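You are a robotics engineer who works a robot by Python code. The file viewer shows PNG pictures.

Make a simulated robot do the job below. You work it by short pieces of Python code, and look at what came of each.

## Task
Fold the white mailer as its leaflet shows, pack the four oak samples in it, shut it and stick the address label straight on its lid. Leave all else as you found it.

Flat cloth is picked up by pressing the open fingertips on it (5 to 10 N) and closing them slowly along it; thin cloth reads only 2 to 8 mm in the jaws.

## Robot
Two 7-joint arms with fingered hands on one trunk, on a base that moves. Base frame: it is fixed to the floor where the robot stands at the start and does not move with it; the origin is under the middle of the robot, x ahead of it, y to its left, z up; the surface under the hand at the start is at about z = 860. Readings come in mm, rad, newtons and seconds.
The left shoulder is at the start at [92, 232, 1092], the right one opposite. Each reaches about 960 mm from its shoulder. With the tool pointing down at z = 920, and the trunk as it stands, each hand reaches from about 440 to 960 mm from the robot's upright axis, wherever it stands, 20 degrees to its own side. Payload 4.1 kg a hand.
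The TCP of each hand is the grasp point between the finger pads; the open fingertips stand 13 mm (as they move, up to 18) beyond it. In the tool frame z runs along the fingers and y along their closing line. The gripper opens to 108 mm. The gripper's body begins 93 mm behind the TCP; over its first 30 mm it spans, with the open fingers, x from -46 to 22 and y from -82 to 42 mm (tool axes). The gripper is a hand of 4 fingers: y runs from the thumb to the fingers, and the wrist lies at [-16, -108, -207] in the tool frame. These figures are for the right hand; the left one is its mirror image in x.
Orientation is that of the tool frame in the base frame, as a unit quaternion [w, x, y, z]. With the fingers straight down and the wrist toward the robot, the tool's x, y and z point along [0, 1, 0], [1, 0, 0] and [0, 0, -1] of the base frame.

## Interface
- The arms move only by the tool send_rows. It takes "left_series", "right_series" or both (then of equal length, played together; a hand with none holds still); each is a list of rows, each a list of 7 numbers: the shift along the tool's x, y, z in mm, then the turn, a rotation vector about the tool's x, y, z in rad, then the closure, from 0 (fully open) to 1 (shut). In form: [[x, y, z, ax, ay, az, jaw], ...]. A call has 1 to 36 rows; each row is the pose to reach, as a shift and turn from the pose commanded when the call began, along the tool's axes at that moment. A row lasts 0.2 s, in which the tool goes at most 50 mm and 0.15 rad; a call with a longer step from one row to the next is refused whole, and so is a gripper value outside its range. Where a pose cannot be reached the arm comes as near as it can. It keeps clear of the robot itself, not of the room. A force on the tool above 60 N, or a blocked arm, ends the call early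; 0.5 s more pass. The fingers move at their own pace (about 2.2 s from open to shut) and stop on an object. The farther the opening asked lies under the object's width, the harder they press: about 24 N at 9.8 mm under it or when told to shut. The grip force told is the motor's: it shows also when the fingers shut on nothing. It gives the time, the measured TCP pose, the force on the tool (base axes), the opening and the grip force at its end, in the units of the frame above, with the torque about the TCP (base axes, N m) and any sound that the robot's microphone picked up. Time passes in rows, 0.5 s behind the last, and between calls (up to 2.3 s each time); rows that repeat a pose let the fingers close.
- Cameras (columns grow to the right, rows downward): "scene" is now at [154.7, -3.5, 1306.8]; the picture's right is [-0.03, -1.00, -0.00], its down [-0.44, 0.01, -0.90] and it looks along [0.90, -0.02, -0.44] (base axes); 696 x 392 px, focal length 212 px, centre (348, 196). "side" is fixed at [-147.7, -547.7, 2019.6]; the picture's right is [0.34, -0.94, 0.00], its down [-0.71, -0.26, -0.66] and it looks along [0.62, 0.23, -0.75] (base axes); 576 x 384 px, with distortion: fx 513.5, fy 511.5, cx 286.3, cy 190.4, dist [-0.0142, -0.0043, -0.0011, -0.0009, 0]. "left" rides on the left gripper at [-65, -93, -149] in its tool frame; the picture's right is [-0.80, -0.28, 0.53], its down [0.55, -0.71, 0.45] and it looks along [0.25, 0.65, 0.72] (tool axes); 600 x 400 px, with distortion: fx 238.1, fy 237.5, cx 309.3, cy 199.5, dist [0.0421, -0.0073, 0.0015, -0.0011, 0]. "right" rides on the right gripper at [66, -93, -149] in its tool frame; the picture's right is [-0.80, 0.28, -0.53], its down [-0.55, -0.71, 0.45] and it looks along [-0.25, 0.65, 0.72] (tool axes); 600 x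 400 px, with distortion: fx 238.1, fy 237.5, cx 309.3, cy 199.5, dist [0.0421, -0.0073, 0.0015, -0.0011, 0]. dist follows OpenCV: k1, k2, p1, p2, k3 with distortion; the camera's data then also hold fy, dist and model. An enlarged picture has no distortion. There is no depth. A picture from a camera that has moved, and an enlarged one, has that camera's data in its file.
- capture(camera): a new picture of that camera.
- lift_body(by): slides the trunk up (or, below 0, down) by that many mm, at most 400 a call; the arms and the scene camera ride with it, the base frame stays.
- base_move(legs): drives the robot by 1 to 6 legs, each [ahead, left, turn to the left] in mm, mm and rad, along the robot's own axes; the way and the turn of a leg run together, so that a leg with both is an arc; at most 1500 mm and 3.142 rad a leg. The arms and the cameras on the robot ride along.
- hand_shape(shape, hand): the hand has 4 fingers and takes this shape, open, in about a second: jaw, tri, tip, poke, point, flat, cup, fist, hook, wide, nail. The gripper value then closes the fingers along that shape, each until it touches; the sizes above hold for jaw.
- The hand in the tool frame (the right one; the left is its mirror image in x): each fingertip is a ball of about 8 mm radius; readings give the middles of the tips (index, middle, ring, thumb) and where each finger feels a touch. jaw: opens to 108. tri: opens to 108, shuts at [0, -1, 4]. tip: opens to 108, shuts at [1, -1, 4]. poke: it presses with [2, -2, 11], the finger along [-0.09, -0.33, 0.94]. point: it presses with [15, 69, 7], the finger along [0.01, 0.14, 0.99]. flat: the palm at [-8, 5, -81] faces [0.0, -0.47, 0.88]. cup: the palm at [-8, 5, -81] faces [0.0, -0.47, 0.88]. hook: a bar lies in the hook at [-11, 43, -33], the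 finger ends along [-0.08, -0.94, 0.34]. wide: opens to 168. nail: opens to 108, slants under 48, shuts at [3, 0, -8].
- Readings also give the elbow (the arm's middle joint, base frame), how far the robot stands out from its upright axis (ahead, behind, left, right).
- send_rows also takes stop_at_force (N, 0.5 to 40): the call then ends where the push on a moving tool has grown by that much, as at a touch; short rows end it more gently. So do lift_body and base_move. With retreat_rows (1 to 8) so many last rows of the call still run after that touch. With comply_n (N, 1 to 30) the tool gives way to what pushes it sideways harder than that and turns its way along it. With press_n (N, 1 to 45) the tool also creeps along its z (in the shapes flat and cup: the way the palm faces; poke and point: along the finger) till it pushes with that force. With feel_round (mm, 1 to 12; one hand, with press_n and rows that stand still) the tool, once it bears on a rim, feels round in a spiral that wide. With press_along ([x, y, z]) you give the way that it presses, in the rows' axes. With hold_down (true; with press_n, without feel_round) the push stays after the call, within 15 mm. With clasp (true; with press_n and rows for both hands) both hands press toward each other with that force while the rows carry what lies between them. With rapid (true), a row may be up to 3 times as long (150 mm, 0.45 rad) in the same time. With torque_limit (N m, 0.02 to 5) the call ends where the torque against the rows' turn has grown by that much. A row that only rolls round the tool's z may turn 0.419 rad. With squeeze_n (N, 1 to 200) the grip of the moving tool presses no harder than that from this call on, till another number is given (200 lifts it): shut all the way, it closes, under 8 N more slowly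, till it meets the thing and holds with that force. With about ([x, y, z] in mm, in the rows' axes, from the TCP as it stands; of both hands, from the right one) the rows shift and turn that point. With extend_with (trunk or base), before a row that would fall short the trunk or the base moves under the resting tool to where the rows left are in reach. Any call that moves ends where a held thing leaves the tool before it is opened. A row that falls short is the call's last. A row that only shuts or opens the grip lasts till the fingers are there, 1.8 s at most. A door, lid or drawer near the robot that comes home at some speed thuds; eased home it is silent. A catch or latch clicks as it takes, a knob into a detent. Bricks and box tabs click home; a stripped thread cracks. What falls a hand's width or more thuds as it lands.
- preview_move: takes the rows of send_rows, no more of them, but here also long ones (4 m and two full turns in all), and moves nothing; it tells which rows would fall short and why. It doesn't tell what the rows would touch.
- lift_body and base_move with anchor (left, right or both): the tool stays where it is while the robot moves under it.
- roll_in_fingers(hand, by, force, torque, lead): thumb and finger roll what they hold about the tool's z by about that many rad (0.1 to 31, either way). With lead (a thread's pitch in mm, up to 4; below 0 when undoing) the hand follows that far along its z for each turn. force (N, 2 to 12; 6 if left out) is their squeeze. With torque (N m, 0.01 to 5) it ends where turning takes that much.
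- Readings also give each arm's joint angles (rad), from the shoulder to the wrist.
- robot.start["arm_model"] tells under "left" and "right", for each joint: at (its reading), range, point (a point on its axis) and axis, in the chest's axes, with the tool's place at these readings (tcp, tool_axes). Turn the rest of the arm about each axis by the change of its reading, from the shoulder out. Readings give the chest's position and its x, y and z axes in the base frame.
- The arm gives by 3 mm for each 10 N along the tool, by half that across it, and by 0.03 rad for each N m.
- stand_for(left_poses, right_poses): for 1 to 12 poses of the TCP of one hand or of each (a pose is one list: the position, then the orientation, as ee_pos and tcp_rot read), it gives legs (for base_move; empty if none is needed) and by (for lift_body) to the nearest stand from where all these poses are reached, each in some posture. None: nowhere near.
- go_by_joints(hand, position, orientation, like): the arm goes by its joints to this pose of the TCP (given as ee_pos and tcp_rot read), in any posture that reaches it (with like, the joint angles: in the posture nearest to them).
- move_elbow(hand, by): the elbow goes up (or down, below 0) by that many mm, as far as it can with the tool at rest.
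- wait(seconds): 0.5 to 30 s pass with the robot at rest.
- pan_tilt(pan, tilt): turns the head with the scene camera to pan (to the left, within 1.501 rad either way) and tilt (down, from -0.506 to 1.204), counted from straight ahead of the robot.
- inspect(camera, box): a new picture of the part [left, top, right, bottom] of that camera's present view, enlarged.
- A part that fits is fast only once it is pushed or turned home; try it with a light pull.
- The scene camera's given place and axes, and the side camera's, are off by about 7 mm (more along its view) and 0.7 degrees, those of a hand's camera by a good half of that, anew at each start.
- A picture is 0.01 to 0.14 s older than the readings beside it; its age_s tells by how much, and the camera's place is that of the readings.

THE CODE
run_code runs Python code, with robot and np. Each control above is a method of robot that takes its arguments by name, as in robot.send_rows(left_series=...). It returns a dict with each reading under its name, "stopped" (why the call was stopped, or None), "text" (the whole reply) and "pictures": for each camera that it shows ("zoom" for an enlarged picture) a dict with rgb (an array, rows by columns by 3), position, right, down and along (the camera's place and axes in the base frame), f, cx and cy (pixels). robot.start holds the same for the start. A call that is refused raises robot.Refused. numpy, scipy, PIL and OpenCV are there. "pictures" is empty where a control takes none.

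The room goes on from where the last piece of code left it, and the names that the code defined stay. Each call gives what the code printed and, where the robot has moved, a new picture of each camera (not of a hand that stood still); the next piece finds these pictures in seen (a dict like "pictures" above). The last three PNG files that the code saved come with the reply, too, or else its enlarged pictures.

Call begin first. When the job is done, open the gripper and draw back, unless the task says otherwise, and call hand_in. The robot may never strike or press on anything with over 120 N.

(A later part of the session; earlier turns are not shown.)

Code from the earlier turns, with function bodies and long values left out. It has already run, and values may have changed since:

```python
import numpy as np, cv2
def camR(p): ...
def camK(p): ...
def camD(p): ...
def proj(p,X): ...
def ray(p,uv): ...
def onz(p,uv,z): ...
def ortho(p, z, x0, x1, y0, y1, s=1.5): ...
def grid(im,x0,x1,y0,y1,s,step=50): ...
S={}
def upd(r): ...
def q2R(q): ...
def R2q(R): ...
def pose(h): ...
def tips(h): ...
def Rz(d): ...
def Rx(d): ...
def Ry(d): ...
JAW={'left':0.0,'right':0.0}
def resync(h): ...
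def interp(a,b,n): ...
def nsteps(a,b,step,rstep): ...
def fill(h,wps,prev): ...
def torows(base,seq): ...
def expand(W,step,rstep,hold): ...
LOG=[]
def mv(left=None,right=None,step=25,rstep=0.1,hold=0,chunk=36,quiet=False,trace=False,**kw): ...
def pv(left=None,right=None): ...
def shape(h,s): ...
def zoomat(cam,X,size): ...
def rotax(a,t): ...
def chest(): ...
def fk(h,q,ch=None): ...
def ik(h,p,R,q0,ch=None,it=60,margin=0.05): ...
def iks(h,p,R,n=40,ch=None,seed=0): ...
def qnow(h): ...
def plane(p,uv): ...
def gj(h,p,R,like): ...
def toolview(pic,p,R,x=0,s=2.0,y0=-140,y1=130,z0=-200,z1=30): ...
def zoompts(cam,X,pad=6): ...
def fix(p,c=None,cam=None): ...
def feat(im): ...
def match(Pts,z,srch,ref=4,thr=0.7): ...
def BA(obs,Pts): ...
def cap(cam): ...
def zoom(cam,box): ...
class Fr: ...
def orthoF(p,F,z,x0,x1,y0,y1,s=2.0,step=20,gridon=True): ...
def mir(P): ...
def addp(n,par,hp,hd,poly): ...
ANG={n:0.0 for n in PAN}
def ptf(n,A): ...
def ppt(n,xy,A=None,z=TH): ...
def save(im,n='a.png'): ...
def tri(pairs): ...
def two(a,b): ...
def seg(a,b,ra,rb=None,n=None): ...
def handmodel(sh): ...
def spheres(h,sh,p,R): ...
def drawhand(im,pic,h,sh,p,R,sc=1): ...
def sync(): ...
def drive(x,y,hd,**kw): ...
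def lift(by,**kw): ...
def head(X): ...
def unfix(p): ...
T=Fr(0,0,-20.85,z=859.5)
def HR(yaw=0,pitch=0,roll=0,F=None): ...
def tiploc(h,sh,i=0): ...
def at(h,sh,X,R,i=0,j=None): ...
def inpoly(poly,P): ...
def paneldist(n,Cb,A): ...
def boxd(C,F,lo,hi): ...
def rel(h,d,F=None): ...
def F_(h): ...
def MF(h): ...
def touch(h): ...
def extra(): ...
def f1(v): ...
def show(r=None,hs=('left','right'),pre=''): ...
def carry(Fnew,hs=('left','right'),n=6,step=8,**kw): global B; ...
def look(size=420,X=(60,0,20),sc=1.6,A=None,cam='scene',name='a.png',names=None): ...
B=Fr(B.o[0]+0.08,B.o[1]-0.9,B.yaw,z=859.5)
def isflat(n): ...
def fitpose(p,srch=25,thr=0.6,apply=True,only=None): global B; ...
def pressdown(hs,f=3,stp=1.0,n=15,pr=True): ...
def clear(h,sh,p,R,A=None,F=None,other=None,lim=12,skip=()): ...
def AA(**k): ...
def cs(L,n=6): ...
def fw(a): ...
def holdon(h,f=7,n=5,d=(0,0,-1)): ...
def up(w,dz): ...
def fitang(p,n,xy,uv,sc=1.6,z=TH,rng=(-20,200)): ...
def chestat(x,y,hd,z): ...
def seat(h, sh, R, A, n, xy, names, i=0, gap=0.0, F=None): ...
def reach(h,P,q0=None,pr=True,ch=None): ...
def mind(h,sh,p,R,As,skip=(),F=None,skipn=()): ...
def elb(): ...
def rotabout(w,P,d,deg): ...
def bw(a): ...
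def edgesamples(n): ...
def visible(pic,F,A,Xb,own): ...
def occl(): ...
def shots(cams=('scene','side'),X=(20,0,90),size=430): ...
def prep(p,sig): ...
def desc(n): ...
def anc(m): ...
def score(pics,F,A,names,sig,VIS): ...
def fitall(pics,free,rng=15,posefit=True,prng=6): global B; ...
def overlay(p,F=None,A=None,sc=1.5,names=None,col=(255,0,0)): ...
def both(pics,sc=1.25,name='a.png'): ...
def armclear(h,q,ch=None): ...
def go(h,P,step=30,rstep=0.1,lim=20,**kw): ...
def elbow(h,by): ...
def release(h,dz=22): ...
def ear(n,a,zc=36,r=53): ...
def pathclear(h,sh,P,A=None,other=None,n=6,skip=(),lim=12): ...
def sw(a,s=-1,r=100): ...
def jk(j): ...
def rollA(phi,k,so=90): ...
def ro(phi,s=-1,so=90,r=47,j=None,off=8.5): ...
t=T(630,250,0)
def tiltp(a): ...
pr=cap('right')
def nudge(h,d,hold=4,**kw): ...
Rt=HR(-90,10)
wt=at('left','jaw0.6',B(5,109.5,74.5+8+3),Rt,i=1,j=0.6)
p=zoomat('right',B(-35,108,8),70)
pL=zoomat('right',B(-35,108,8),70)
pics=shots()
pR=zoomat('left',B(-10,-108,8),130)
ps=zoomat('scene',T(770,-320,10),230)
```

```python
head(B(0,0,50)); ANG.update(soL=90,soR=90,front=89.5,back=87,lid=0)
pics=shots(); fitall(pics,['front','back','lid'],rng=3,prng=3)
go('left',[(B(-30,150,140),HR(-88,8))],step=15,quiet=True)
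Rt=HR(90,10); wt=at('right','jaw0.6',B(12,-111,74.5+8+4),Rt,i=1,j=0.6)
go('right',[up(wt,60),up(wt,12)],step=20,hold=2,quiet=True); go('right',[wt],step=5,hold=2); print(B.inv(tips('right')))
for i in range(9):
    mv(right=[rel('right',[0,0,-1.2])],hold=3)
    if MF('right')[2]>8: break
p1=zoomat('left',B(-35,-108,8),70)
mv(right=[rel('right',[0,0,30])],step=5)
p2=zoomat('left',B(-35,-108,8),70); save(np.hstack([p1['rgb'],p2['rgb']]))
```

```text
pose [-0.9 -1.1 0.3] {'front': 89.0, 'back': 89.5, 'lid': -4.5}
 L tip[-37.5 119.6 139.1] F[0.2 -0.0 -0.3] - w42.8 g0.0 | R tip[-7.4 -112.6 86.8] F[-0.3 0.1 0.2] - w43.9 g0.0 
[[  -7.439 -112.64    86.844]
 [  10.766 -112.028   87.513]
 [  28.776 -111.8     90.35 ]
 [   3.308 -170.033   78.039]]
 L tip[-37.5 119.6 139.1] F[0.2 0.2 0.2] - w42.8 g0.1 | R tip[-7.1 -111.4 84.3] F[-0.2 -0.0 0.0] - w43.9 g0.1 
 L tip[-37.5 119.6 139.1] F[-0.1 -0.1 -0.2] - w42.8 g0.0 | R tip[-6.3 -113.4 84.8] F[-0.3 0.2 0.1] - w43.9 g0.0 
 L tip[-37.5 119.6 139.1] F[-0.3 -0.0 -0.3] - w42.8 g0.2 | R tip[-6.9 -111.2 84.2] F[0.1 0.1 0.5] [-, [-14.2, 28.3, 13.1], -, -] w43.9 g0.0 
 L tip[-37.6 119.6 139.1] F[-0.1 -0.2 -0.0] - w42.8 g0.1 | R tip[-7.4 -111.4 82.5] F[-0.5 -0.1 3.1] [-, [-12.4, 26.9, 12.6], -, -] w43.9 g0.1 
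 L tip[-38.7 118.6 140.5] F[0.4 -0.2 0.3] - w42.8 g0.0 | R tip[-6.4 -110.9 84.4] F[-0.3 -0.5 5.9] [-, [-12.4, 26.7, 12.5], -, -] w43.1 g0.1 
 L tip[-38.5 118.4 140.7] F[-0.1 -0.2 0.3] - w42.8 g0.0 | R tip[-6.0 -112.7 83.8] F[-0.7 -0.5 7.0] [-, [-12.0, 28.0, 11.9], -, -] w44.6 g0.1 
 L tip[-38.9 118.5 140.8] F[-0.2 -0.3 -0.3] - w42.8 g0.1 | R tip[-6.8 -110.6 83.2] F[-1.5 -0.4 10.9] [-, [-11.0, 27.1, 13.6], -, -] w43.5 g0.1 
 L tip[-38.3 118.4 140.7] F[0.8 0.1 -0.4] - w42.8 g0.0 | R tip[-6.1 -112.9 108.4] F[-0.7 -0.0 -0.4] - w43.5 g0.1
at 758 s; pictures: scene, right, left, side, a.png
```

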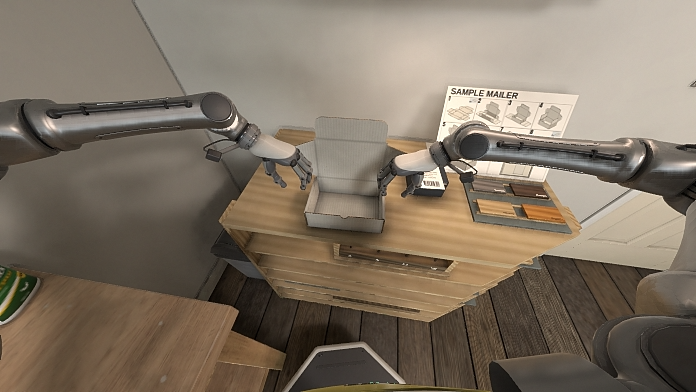

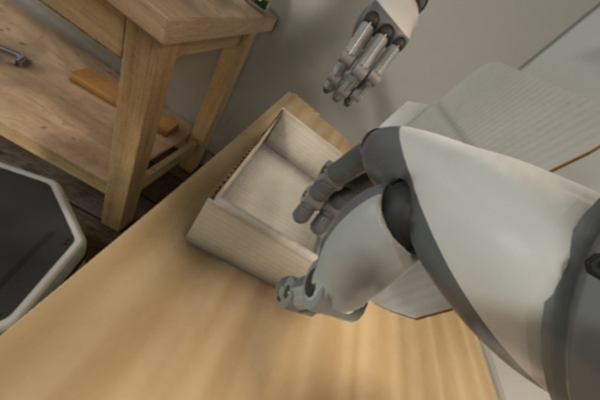

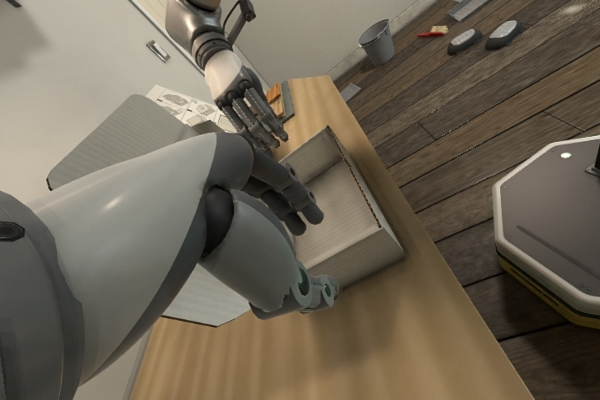

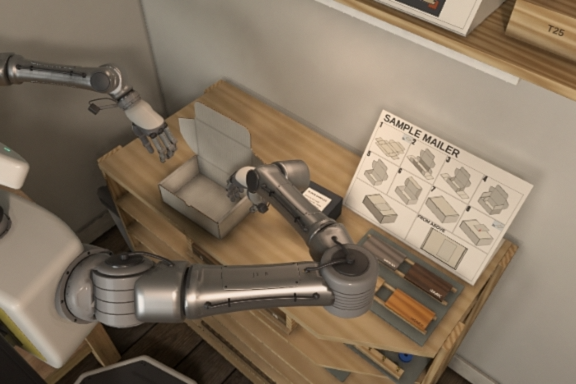

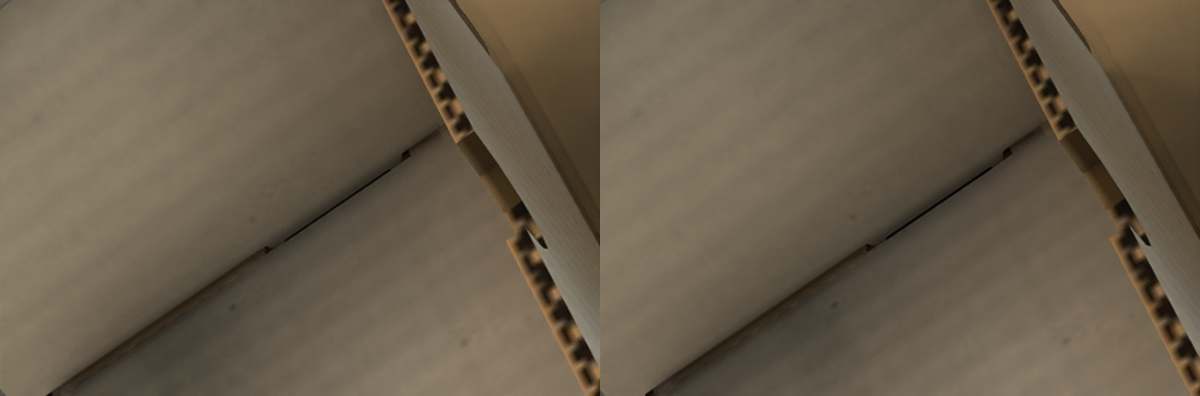

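```python
wt=at('right','jaw0.6',B(5,-108.8,74.5+8+2),Rt,i=1,j=0.6)
go('right',[up(wt,8),wt],step=5,hold=2)
for i in range(8):
    mv(right=[rel('right',[0,0,-1.2])],hold=3)
    if MF('right')[2]>9: break
p1=zoomat('left',B(-35,-108,8),70)
mv(right=[rel('right',[0,0,30])],step=5)
p2=zoomat('left',B(-35,-108,8),70); save(np.hstack([p1['rgb'],p2['rgb']]))
```

```text
L tip[-38.2 118.3 140.6] F[-0.2 0.2 0.4] - w42.8 g0.2 | R tip[-15.2 -109.8 84.4] F[0.4 0.4 -0.5] - w43.5 g0.1 
 L tip[-38.3 118.3 140.6] F[-0.2 -0.0 0.1] - w42.8 g0.2 | R tip[-15.2 -110.4 83.5] F[0.2 0.2 -0.3] - w43.5 g0.0 
 L tip[-38.2 118.3 140.6] F[-0.1 0.3 -0.1] - w42.8 g0.1 | R tip[-14.0 -111.1 83.5] F[-0.1 0.3 0.2] - w43.7 g0.0 
 L tip[-38.2 118.4 140.5] F[0.2 -0.1 -0.0] - w42.8 g0.0 | R tip[-13.6 -109.0 83.1] F[0.3 -0.1 2.6] [[9.1, 25.8, 10.7], [-9.2, 25.0, 11.0], -, -] w43.8 g0.1 
 L tip[-38.4 118.5 140.7] F[-0.2 -0.1 0.3] - w42.8 g0.1 | R tip[-12.6 -107.7 83.1] F[1.1 0.4 4.1] [-, [-9.6, 26.7, 11.0], -, -] w44.2 g0.0 
 L tip[-38.5 118.5 140.7] F[-0.3 0.1 0.0] - w42.8 g0.1 | R tip[-15.1 -110.0 81.7] F[0.2 0.4 5.4] [[9.8, 25.9, 10.7], [-8.7, 25.7, 10.3], -, -] w44.5 g0.0 
 L tip[-38.5 118.5 140.7] F[-0.2 0.1 0.2] - w42.8 g0.2 | R tip[-12.9 -108.5 81.6] F[-0.7 0.2 7.2] [[8.3, 26.4, 10.6], [-8.3, 25.6, 9.9], -, -] w43.7 g0.0 
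 L tip[-38.6 118.5 140.7] F[-0.1 0.0 0.0] - w42.8 g0.0 | R tip[-13.7 -109.3 82.0] F[-0.2 0.7 9.1] [[9.7, 25.8, 9.5], [-8.2, 27.0, 8.6], -, -] w44.2 g0.0 
 L tip[-38.3 118.4 140.7] F[0.1 -0.6 -0.5] - w42.8 g0.1 | R tip[-15.4 -108.5 107.4] F[0.2 -0.4 0.7] - w44.3 g0.1
at 767 s; pictures: scene, right, side, a.png
```

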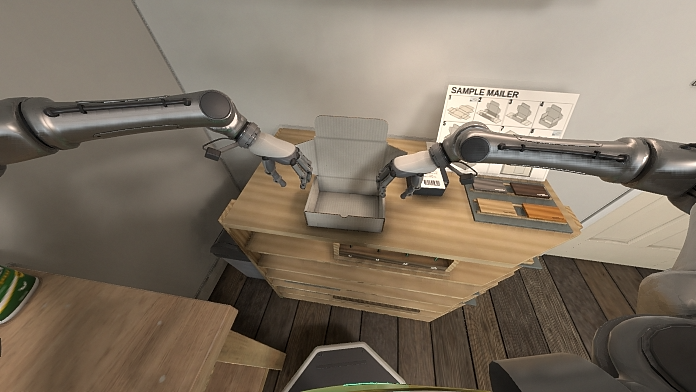

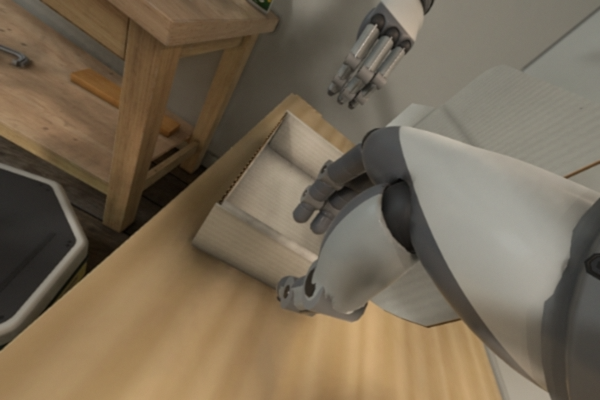

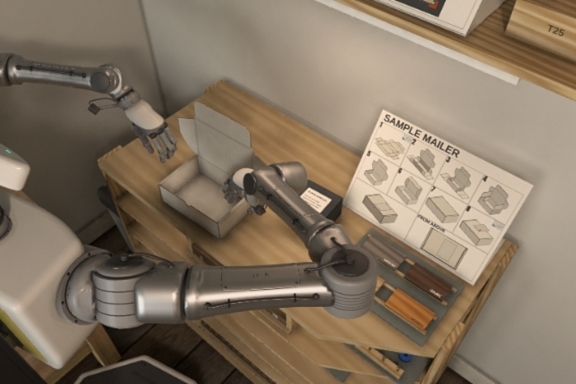

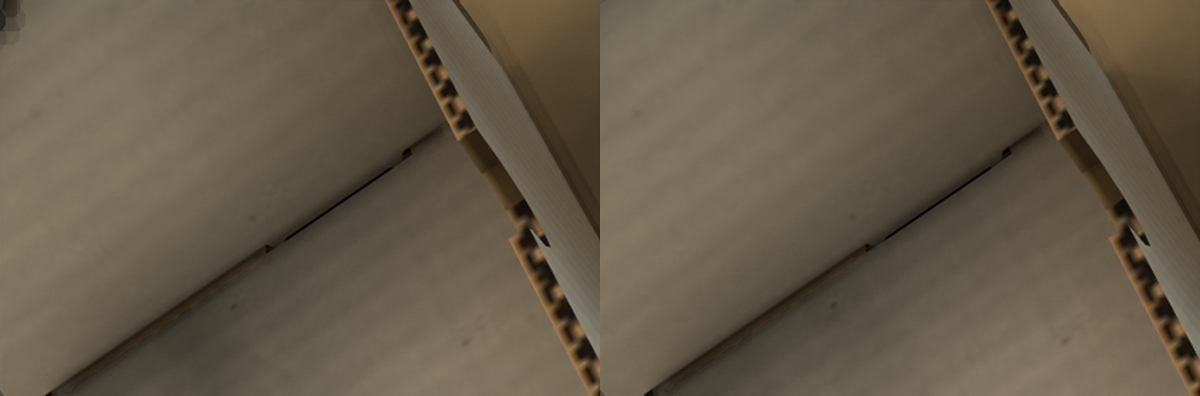

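```python
go('right',[rel('right',[-60,-40,130])],step=20,quiet=True)
go('left',[(T(470,540,250),HR(-50,0,F=T),0)],step=25,quiet=True)
go('right',[(T(560,-20,260),HR(35,0,F=T),0)],step=25,quiet=True); elb()
t=T(95,-70,0); drive(t[0],t[1],T.yaw+3); print(T.inv(pose('left')[0]),T.inv(pose('right')[0]))
go('left',[(T(470,450,280),HR(-45,0,F=T),0)],step=25,quiet=True)
go('right',[(T(560,-520,230),HR(0,0,F=T),0)],step=25,quiet=True); elb()
head(T(760,-200,0)); ps=zoomat('scene',T(770,-325,10),240); pr=zoomat('right',T(770,-325,10),300); pd=zoomat('side',T(770,-325,10),280)
save(np.hstack([ps['rgb'][:384],pr['rgb'][:384]]))
```

```text
PREVIEW right hand would fall short: row 1 (row 1: joint 4 at its end (1 is at the shoulder); short by 44.0 mm and 0.593 rad; another posture of the arm reaches the last pose; with extend_with the robot looks for a place from which the rows are in reach)
right fingertips at the last pose, as now bent (base frame): [[542.0, -203.0, 1116.0], [545.0, -221.0, 1116.0], [551.0, -238.0, 1120.0], [486.0, -228.0, 1117.0]]
Traceback (most recent call last):
  File "code97", line 4, in <module>
    go('right',[(T(560,-20,260),HR(35,0,F=T),0)],step=25,quiet=True); elb()
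    ~~^^^^^^^^^^^^^^^^^^^^^^^^^^^^^^^^^^^^^^^^^^^^^^^^^^^^^^^^^^^^^^
  File "code58", line 10, in go
    if 'every row is in reach' not in t: print('PREVIEW',t); raise RuntimeError('not reachable')
                                                             ^^^^^^^^^^^^^^^^^^^^^^^^^^^^^^^^^^^
RuntimeError: not reachable
at 772 s; pictures: scene, right, left, side
```

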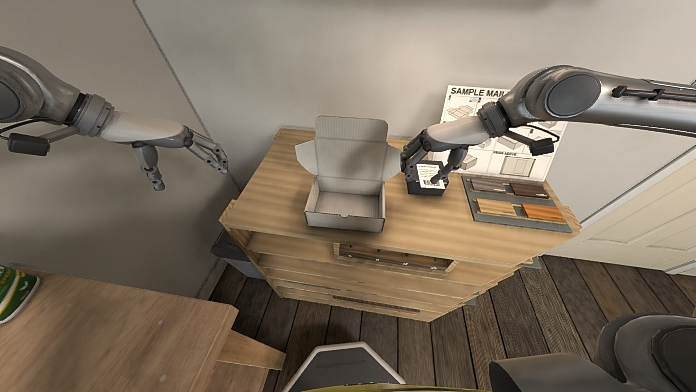

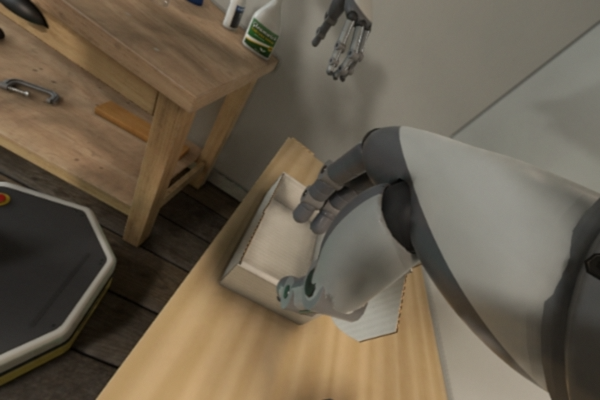

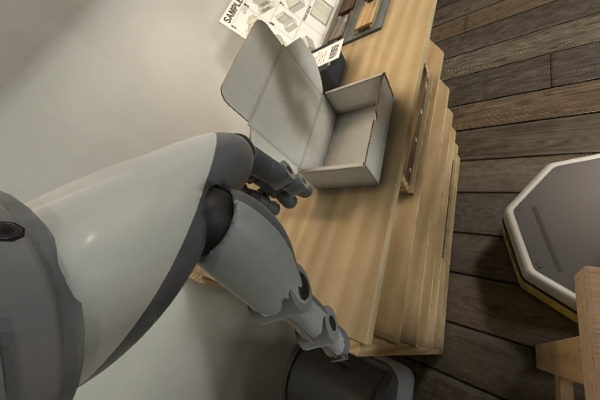

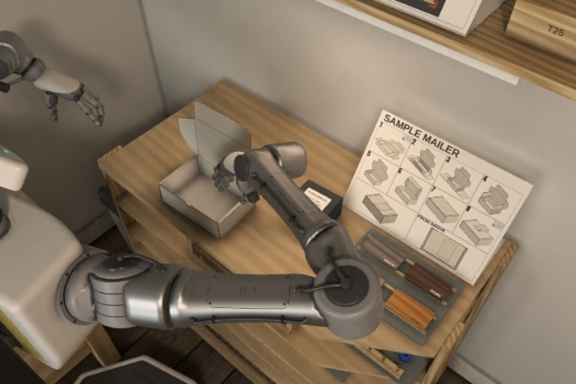

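```python
import inspect as _i
show()
print(B.__dict__, T.__dict__)
print(ANG)
print({k:(v if not isinstance(v,(dict,str)) else '...') for k,v in S.items()})
```

```text
 L tip[-111.0 258.6 245.6] F[-0.2 0.3 0.2] - | R tip[-74.9 -147.7 238.0] F[-1.1 0.2 -0.5] - w44.3 g0.1 
{'o': array([667.84 ,  -5.169, 859.5  ]), 'yaw': np.float64(-17.663629122655408), 'R': array([[ 0.953,  0.303,  0.   ],
       [-0.303,  0.953, -0.   ],
       [-0.   ,  0.   ,  1.   ]])} {'o': array([  0. ,   0. , 859.5]), 'yaw': -20.85, 'R': array([[ 0.935,  0.356,  0.   ],
       [-0.356,  0.935, -0.   ],
       [-0.   ,  0.   ,  1.   ]])}
{'base': 0.0, 'front': 89.0, 'back': 89.5, 'lid': -4.5, 'tuck': 0.0, 'feL': 90, 'beL': 90, 'dustL': 6.5, 'soL': 90, 'stL': 90, 'siL': 90, 'feR': 90, 'beR': 90, 'dustR': 2.5, 'soR': 90, 'stR': 90, 'siR': 90}
{'stopped': None, 'clock': 772.0, 'left_ee_pos': [629.8, 335.7, 1109.7], 'left_tcp_rot': [0.0, 0.986, 0.166, 0.004], 'left_force': [-0.1, 0.3, 0.2], 'left_mean force': [-0.11, 0.07, 0.0], 'left_moment': [-0.01, 0.01, 0.03], 'left_width': 105.3, 'left_grip_force': 0.1, 'left_shape': '...', 'left_fingertips': [[-9.8, 60.9, 4.6], [9.4, 62.8, 4.1], [26.7, 62.9, 1.5], [7.2, -60.2, 2.3]], 'left_joint angles': [1.515, 1.716, -1.361, 2.335, 2.005, -0.815, -0.269], 'left_elbow': [356.5, 674.7, 1358.3], 'right_ee_pos': [550.4, -154.8, 1096.0], 'right_tcp_rot': [0.013, 0.155, 0.984, 0.086], 'right_force': [-1.0, 0.5, -0.5], 'right_mean force': [0.04, 0.69, 9.07], 'right_moment': [0.03, -0.02, -0.01], 'right_width': 44.3, 'right_grip_force': 0.1, 'right_shape': '...', 'right_fingertips': [[8.5, 30.3, 3.8], [-9.7, 28.7, 4.3], [-28.3, 29.9, 0.9], [-3.1, -29.7, 2.9]], 'right_joint angles': [1.096, 1.613, -0.918, 2.372, 2.129, -0.768, -0.489], 'right_elbow': [245.1, -503.7, 1310.8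], 'trunk travel left (down, up)': [-735.0, 205.0], 'robot x, y, heading': [111.3, 109.6, -0.114], 'stands out': [558.0, 289.0, 670.0, 669.0], 'chest position': [113.0, 111.6, 1228.5], 'chest axes': [[0.9935, -0.1138, -0.0029], [0.1138, 0.9935, -0.0001], [0.0029, -0.0003, 1.0]], 'head pan, tilt': [-0.103, 0.843], 'text': '...', "left joints allow a turn about the tool's z of": [3.316, -0.349], "right joints allow a turn about the tool's z of": [0.349, -3.142], 'left_touch': [None, [9.8, 26.3, 12.1], None, None], 'right_touch': [[9.7, 25.8, 9.5], [-8.2, 27.0, 8.6], None, None], 'left_still pressing with': 15, 'right hand out of reach, approached as far as the arm can': '...', 'right_still pressing with': 12, 'left hand out of reach, approached as far as the arm can': '...', 'heard': '...'}
at 772 s; pictures: none, as the robot has not moved
```

```python
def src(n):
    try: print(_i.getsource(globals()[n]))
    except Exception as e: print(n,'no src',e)
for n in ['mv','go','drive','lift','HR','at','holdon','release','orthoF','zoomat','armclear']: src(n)
p1=cap('scene');p2=cap('side')
save(p1['rgb'],'a.png'); save(p2['rgb'],'b.png')
```

```text
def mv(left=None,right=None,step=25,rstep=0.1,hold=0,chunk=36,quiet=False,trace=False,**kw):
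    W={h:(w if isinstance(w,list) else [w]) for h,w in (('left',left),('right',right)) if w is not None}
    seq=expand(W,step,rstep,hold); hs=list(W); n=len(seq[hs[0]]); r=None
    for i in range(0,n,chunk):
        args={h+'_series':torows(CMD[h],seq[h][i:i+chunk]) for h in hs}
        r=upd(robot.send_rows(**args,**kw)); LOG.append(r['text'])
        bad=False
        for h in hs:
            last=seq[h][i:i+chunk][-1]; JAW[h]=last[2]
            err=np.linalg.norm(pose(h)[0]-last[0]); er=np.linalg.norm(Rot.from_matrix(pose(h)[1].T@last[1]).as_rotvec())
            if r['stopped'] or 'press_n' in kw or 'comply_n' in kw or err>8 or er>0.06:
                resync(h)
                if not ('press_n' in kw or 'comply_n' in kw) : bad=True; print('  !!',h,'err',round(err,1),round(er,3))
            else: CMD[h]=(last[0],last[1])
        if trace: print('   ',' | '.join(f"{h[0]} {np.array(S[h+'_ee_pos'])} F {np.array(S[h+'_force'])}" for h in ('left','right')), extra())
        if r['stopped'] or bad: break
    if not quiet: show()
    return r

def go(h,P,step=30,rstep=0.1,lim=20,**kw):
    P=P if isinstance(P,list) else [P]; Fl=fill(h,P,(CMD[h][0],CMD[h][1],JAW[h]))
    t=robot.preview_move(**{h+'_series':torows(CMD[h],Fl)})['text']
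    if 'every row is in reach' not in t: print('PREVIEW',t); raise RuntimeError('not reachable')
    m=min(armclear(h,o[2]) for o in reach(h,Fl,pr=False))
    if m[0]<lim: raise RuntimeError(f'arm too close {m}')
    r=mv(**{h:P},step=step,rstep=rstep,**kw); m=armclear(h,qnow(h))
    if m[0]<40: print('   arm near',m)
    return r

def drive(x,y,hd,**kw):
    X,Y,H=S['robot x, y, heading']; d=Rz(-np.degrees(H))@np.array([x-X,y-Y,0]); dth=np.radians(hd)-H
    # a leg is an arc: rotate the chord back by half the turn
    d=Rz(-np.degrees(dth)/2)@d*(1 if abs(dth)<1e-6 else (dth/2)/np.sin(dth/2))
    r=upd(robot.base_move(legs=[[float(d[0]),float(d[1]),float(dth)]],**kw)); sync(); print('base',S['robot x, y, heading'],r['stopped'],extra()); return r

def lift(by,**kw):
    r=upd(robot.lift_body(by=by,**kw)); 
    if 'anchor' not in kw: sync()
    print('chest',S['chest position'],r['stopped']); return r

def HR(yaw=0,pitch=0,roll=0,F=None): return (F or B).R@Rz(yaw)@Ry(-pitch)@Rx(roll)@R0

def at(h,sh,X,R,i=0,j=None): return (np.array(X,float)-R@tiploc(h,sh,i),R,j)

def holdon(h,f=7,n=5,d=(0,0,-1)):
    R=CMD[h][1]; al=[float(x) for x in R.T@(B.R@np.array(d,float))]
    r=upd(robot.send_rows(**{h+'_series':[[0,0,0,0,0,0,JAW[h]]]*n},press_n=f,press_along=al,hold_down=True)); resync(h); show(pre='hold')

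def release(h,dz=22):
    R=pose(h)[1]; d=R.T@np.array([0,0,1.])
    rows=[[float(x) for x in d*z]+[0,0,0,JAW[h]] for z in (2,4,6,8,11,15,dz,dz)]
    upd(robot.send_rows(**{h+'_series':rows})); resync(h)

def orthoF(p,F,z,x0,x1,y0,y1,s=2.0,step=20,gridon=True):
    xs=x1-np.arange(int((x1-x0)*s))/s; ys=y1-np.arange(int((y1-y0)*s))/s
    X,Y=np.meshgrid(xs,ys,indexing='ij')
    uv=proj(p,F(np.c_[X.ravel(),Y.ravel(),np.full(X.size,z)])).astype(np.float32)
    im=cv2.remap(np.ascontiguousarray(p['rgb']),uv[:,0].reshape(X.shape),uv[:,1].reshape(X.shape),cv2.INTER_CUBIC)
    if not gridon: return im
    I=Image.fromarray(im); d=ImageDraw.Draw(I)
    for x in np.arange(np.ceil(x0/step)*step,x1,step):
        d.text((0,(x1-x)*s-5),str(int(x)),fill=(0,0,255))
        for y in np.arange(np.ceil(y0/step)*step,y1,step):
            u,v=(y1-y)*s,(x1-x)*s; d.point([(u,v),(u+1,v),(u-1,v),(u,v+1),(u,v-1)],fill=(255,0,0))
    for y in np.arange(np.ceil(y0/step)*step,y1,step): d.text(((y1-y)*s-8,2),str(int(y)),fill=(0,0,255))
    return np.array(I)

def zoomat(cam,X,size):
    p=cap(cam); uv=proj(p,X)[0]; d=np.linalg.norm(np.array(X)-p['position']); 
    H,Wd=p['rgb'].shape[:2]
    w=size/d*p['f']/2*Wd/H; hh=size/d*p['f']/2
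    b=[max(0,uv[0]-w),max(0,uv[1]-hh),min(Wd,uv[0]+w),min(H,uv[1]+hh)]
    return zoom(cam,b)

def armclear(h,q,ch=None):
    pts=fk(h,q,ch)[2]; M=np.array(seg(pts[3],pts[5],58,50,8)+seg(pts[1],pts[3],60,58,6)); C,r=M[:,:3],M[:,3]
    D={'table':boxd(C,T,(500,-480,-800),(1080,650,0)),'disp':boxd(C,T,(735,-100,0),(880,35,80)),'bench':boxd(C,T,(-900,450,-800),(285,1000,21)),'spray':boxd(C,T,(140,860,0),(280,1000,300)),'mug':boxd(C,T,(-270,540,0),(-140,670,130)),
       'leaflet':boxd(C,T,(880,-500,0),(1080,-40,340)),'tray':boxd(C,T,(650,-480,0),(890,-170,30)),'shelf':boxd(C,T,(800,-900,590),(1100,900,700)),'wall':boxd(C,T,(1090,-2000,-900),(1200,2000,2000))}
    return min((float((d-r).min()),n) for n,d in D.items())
at 772 s; pictures: a.png, b.png
```

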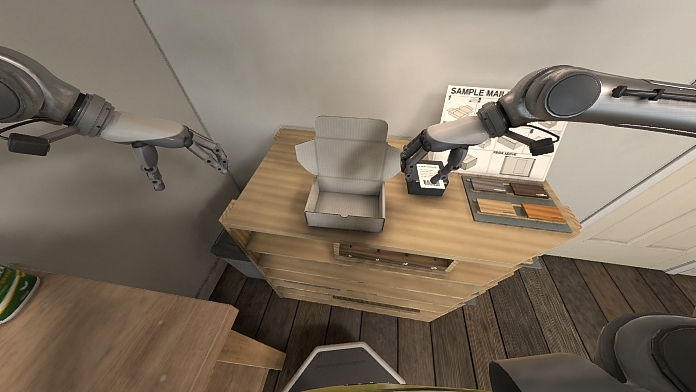

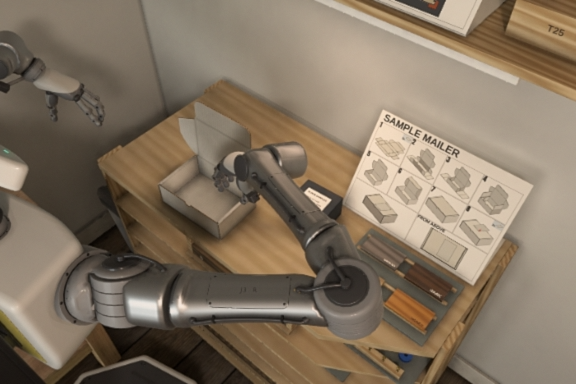

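```python
z=zoom('side',[340,150,540,290]); save(z['rgb'],'a.png')
z2=zoom('side',[410,205,490,275]); save(z2['rgb'],'b.png')
z3=zoom('side',[340,220,470,350]); save(z3['rgb'],'c.png')
```

```text
at 772 s; pictures: a.png, b.png, c.png
```

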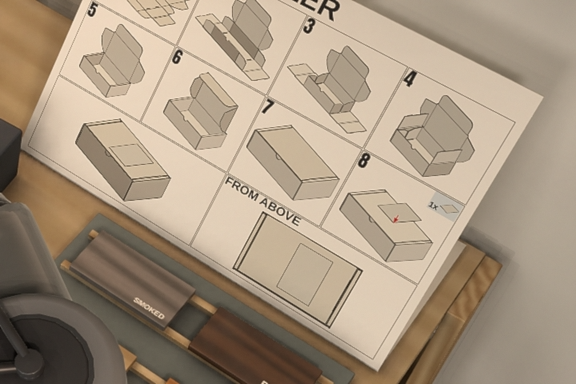

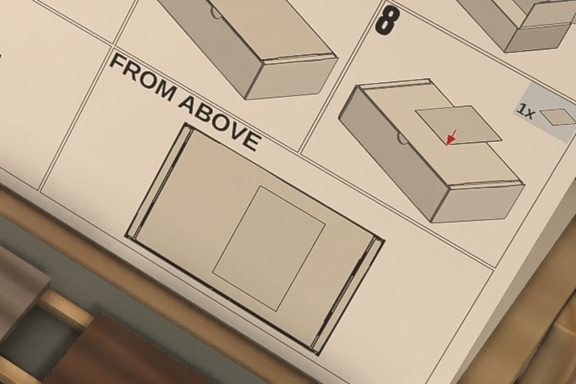

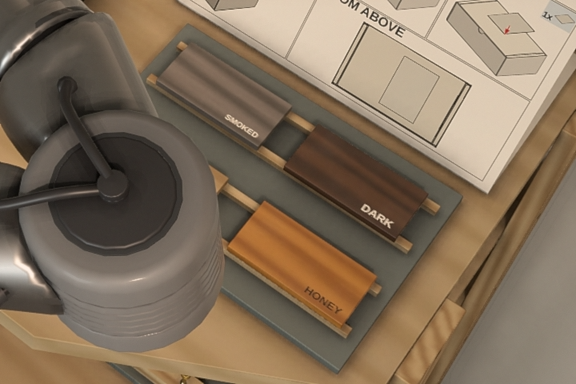

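```python
src_=np.float32([[186,123],[385,241],[318,355],[125,236]])
dst=np.float32([[0,0],[232,0],[232,149],[0,149]])*3+40
Hh=cv2.getPerspectiveTransform(src_,dst)
im=cv2.warpPerspective(np.ascontiguousarray(z2['rgb']),Hh,(232*3+80,149*3+80),flags=cv2.INTER_CUBIC)
save(im,'a.png')
lab=np.float32([[260,186],[326,224],[277,311],[212,272]])
print((cv2.perspectiveTransform(lab[None],Hh)[0]-40)/3-[116,74.5])
z4=zoom('side',[358,180,410,228]); save(z4['rgb'],'b.png')
z5=zoom('side',[385,160,465,228]); save(z5['rgb'],'c.png')
```

```text
[[-18.634 -55.976]
 [ 57.562 -57.255]
 [ 58.47   56.067]
 [-18.543  56.951]]
at 772 s; pictures: a.png, b.png, c.png
```

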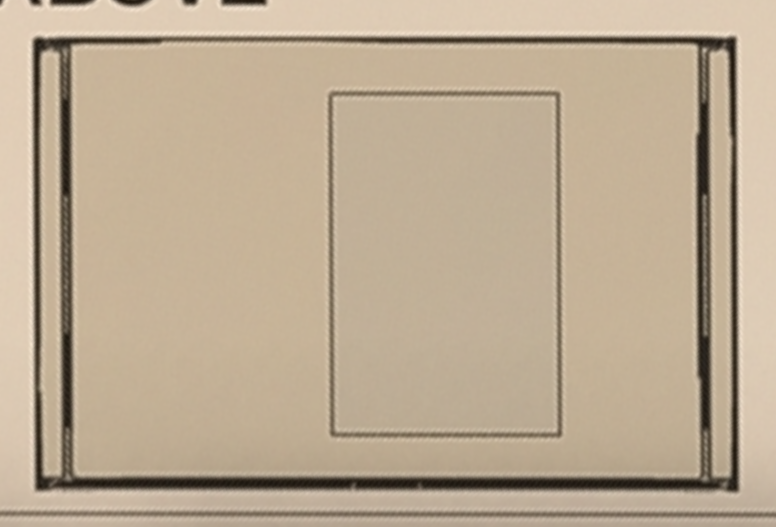

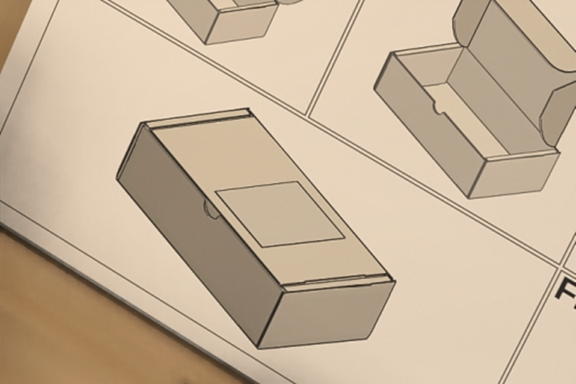

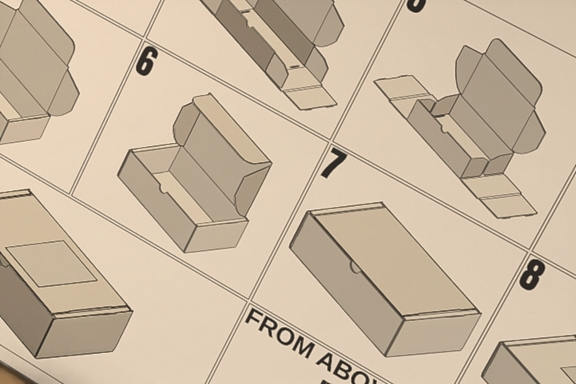

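```python
def Tp(h): return np.round(T.inv(pose(h)[0]),1)
print(Tp('left'),Tp('right'))
go('left',[(T(450,570,300),pose('left')[1],0)])
t=T(95,-70,0)
drive(t[0],t[1],T.yaw+3)
print(Tp('left'),Tp('right'))
head(T(760,-250,0))
```

```text
[469.1 537.9 250.2] [569.5  51.2 236.5]
 L tip[-128.7 289.0 297.3] F[0.9 -0.0 0.2] - | R tip[-75.9 -148.2 237.0] F[-0.1 -0.3 -0.1] - w44.3 g0.0 
base [61.6, -95.9, -0.312] None 
[555.8 270.2 301.2] [ 571.6 -257.6  236.6]
at 776 s; pictures: scene, right, left, side
```

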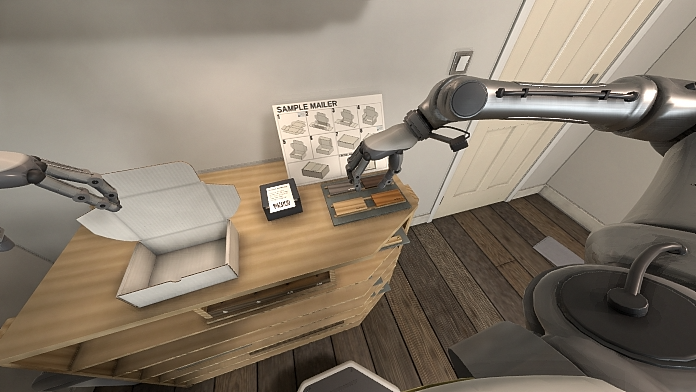

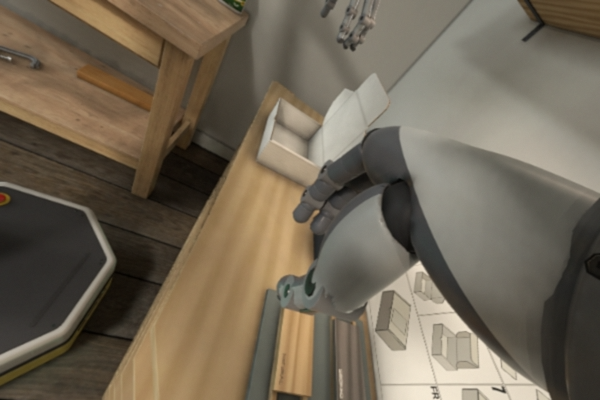

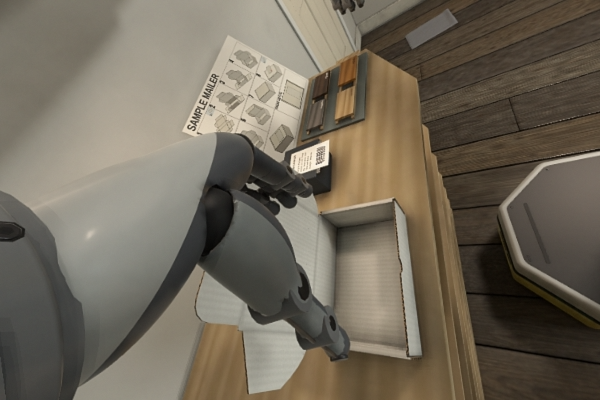

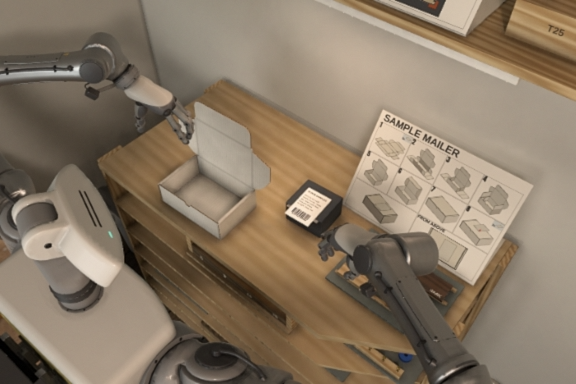

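```python
try:
    go('left',[(T(470,450,300),pose('left')[1],0)])
except Exception as e: print(e)
try:
    go('right',[(T(620,-400,260),HR(45,5,F=T),0.2),(T(660,-420,220),HR(0,0,F=T),0.2)])
except Exception as e: print(e)
head(T(780,-340,0))
X=T(780,-340,15)
ps=zoomat('scene',X,260); pr_=zoomat('right',X,300)
save(ps['rgb'],'a.png'); save(pr_['rgb'],'b.png')
```

```text
L tip[-128.5 167.4 298.6] F[0.7 0.0 0.8] - | R tip[-84.8 -454.1 236.7] F[0.6 -0.3 0.1] - w44.1 g0.0 
 L tip[-128.1 167.0 298.6] F[-0.5 -0.2 -0.1] - | R tip[47.3 -650.4 214.1] F[-0.8 0.4 -0.9] - w88.0 g0.1
at 784 s; pictures: scene, right, left, side, a.png, b.png
```

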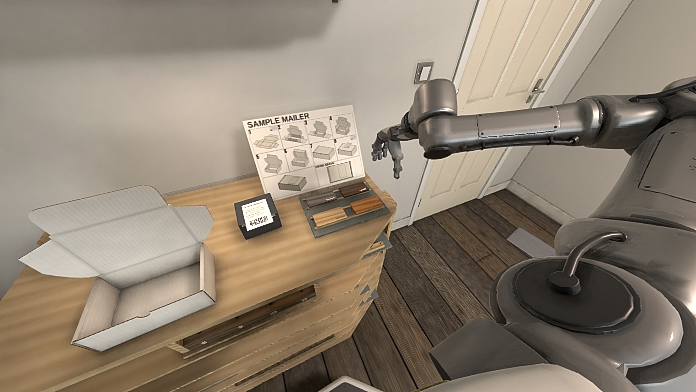

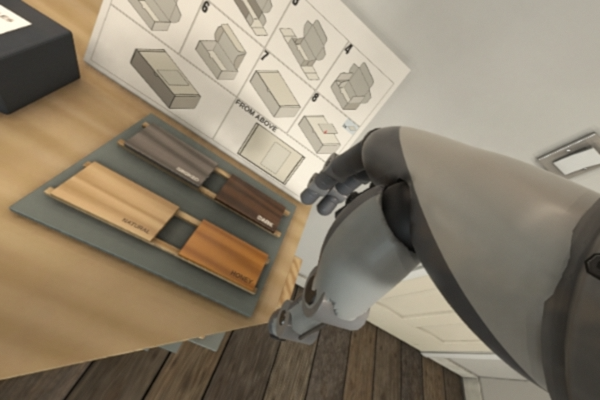

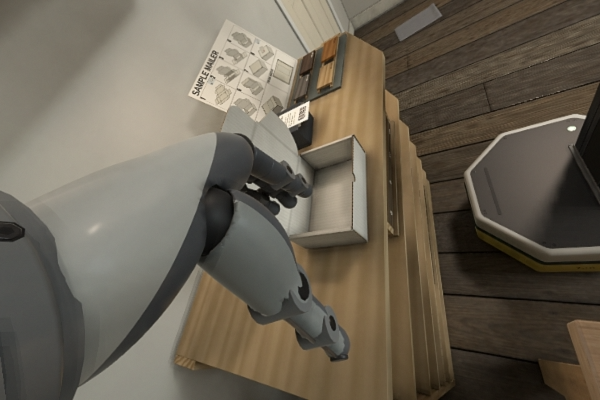

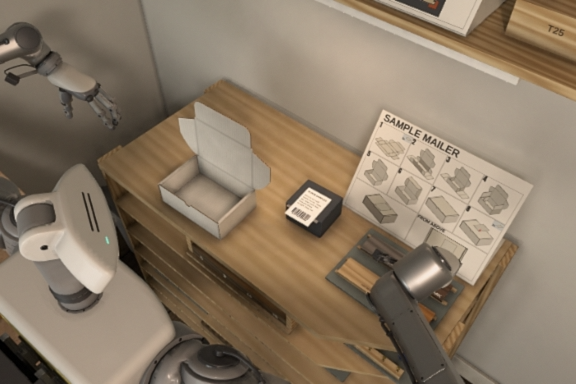

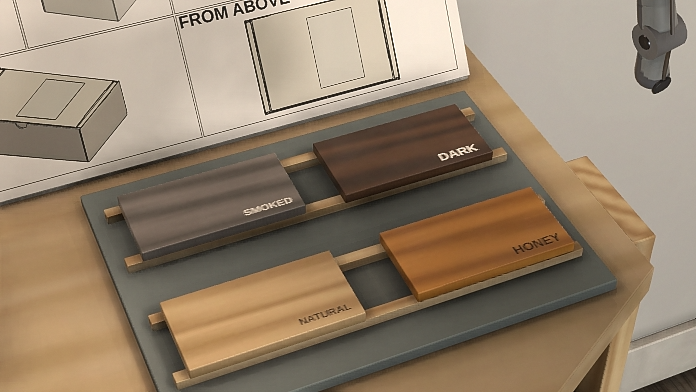

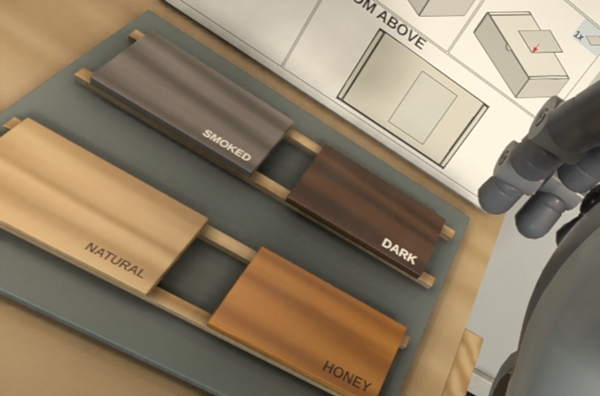

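```python
pairs={'SMOKED_BL':((118,198),(155,29)),'SMOKED_BR':((275,152),(294,121)),'SMOKED_FR':((305,206),(248,173)),'SMOKED_FL':((141,252),(90,76)),
'DARK_BL':((313,144),(326,145)),'DARK_BR':((455,104),(446,221)),'DARK_FR':((493,150),(420,272)),'DARK_FL':((343,194),(286,197)),
'NAT_BL':((160,303),(27,118)),'NAT_BR':((329,249),(209,219)),'NAT_FR':((366,312),(146,292)),
'HON_BL':((379,233),(262,247)),'HON_BR':((531,186),(407,326)),'HON_FL':((416,292),(207,322))}
for k,(u1,u2) in pairs.items():
    o=tri([(ps,u1),(pr_,u2)])
    X=o[0] if isinstance(o,tuple) else o
    print(k,np.round(T.inv(X),1), o[1:] if isinstance(o,tuple) else '')
z1=zoomat('right',T(740,-220,15),110); z2=zoomat('right',T(770,-450,15),130); z3=zoomat('scene',T(760,-440,15),110)
save(z1['rgb'],'a.png');save(z2['rgb'],'b.png');save(z3['rgb'],'c.png')
```

```text
SMOKED_BL [ 836.1 -198.7   18. ] 
SMOKED_BR [ 832.4 -308.3   22.5] 
SMOKED_FR [ 773.9 -307.3   23.3] 
SMOKED_FL [ 776.7 -198.7   21.1] 
DARK_BL [ 832.  -336.3   20.2] 
DARK_BR [ 832.3 -445.9   21.1] 
DARK_FR [ 774.8 -443.9   25.3] 
DARK_FL [ 774.9 -335.3   22. ] 
NAT_BL [ 731.5 -197.2   21. ] 
NAT_BR [ 732.  -307.    22.8] 
NAT_FR [ 675.7 -307.    22.6] 
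HON_BL [ 733.8 -342.2   21.5] 
HON_BR [ 734.4 -451.7   22.9] 
HON_FL [ 677.  -341.7   23.3]
at 784 s; pictures: a.png, b.png, c.png
```

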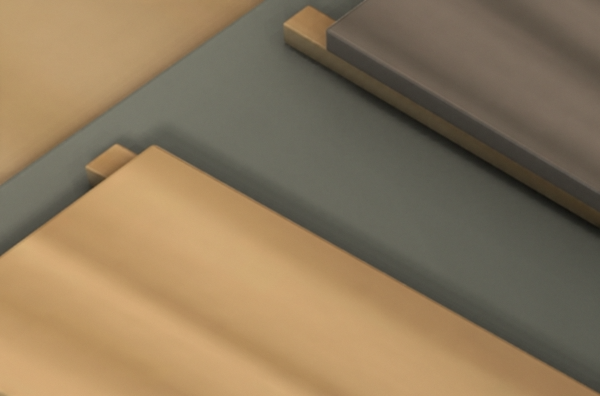

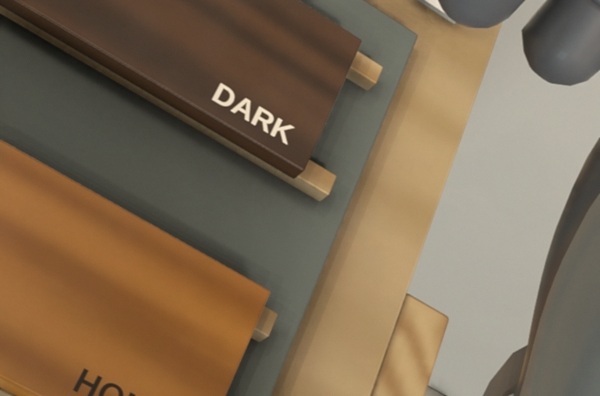

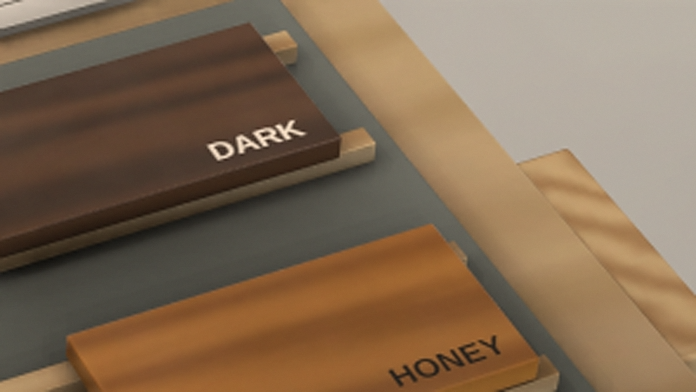

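```python
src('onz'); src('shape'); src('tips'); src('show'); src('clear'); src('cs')
print('leaflet foot',np.round(T.inv(onz(ps,(469,78),859.5)),1),np.round(T.inv(onz(ps,(0,202),859.5)),1))
SAM={'NAT':(704,-252,0.0),'HON':(705.5,-396.7,0.3),'SMO':(804.8,-253.3,-1.5),'DAR':(803.5,-390.5,0)}
im1=orthoF(ps,T,22,640,880,-480,-170,s=2.5,step=20); im2=orthoF(pr_,T,22,640,880,-480,-170,s=2.5,step=20)
save(im1,'a.png'); save(im2,'b.png')
```

```text
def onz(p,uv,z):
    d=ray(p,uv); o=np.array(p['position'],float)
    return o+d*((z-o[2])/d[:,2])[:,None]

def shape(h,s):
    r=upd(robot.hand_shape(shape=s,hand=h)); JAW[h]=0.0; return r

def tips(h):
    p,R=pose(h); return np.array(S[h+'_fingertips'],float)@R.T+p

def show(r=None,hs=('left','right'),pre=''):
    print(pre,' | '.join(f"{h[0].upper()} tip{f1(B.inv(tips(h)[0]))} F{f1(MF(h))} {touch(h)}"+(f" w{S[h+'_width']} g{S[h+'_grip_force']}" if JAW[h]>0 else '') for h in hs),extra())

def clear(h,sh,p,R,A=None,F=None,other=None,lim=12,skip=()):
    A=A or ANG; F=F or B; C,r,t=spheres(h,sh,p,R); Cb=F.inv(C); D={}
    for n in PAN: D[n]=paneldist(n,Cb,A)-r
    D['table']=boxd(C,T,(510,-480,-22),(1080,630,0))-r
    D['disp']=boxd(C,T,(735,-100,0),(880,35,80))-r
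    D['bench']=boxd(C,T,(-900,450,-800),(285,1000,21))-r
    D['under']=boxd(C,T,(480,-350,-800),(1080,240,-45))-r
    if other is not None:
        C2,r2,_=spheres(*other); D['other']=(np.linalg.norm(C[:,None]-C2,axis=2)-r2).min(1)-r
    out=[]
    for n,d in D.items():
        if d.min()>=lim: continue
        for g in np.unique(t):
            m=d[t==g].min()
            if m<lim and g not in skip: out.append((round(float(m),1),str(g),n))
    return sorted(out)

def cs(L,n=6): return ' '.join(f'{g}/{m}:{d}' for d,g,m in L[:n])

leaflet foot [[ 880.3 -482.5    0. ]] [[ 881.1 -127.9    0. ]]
at 784 s; pictures: a.png, b.png
```

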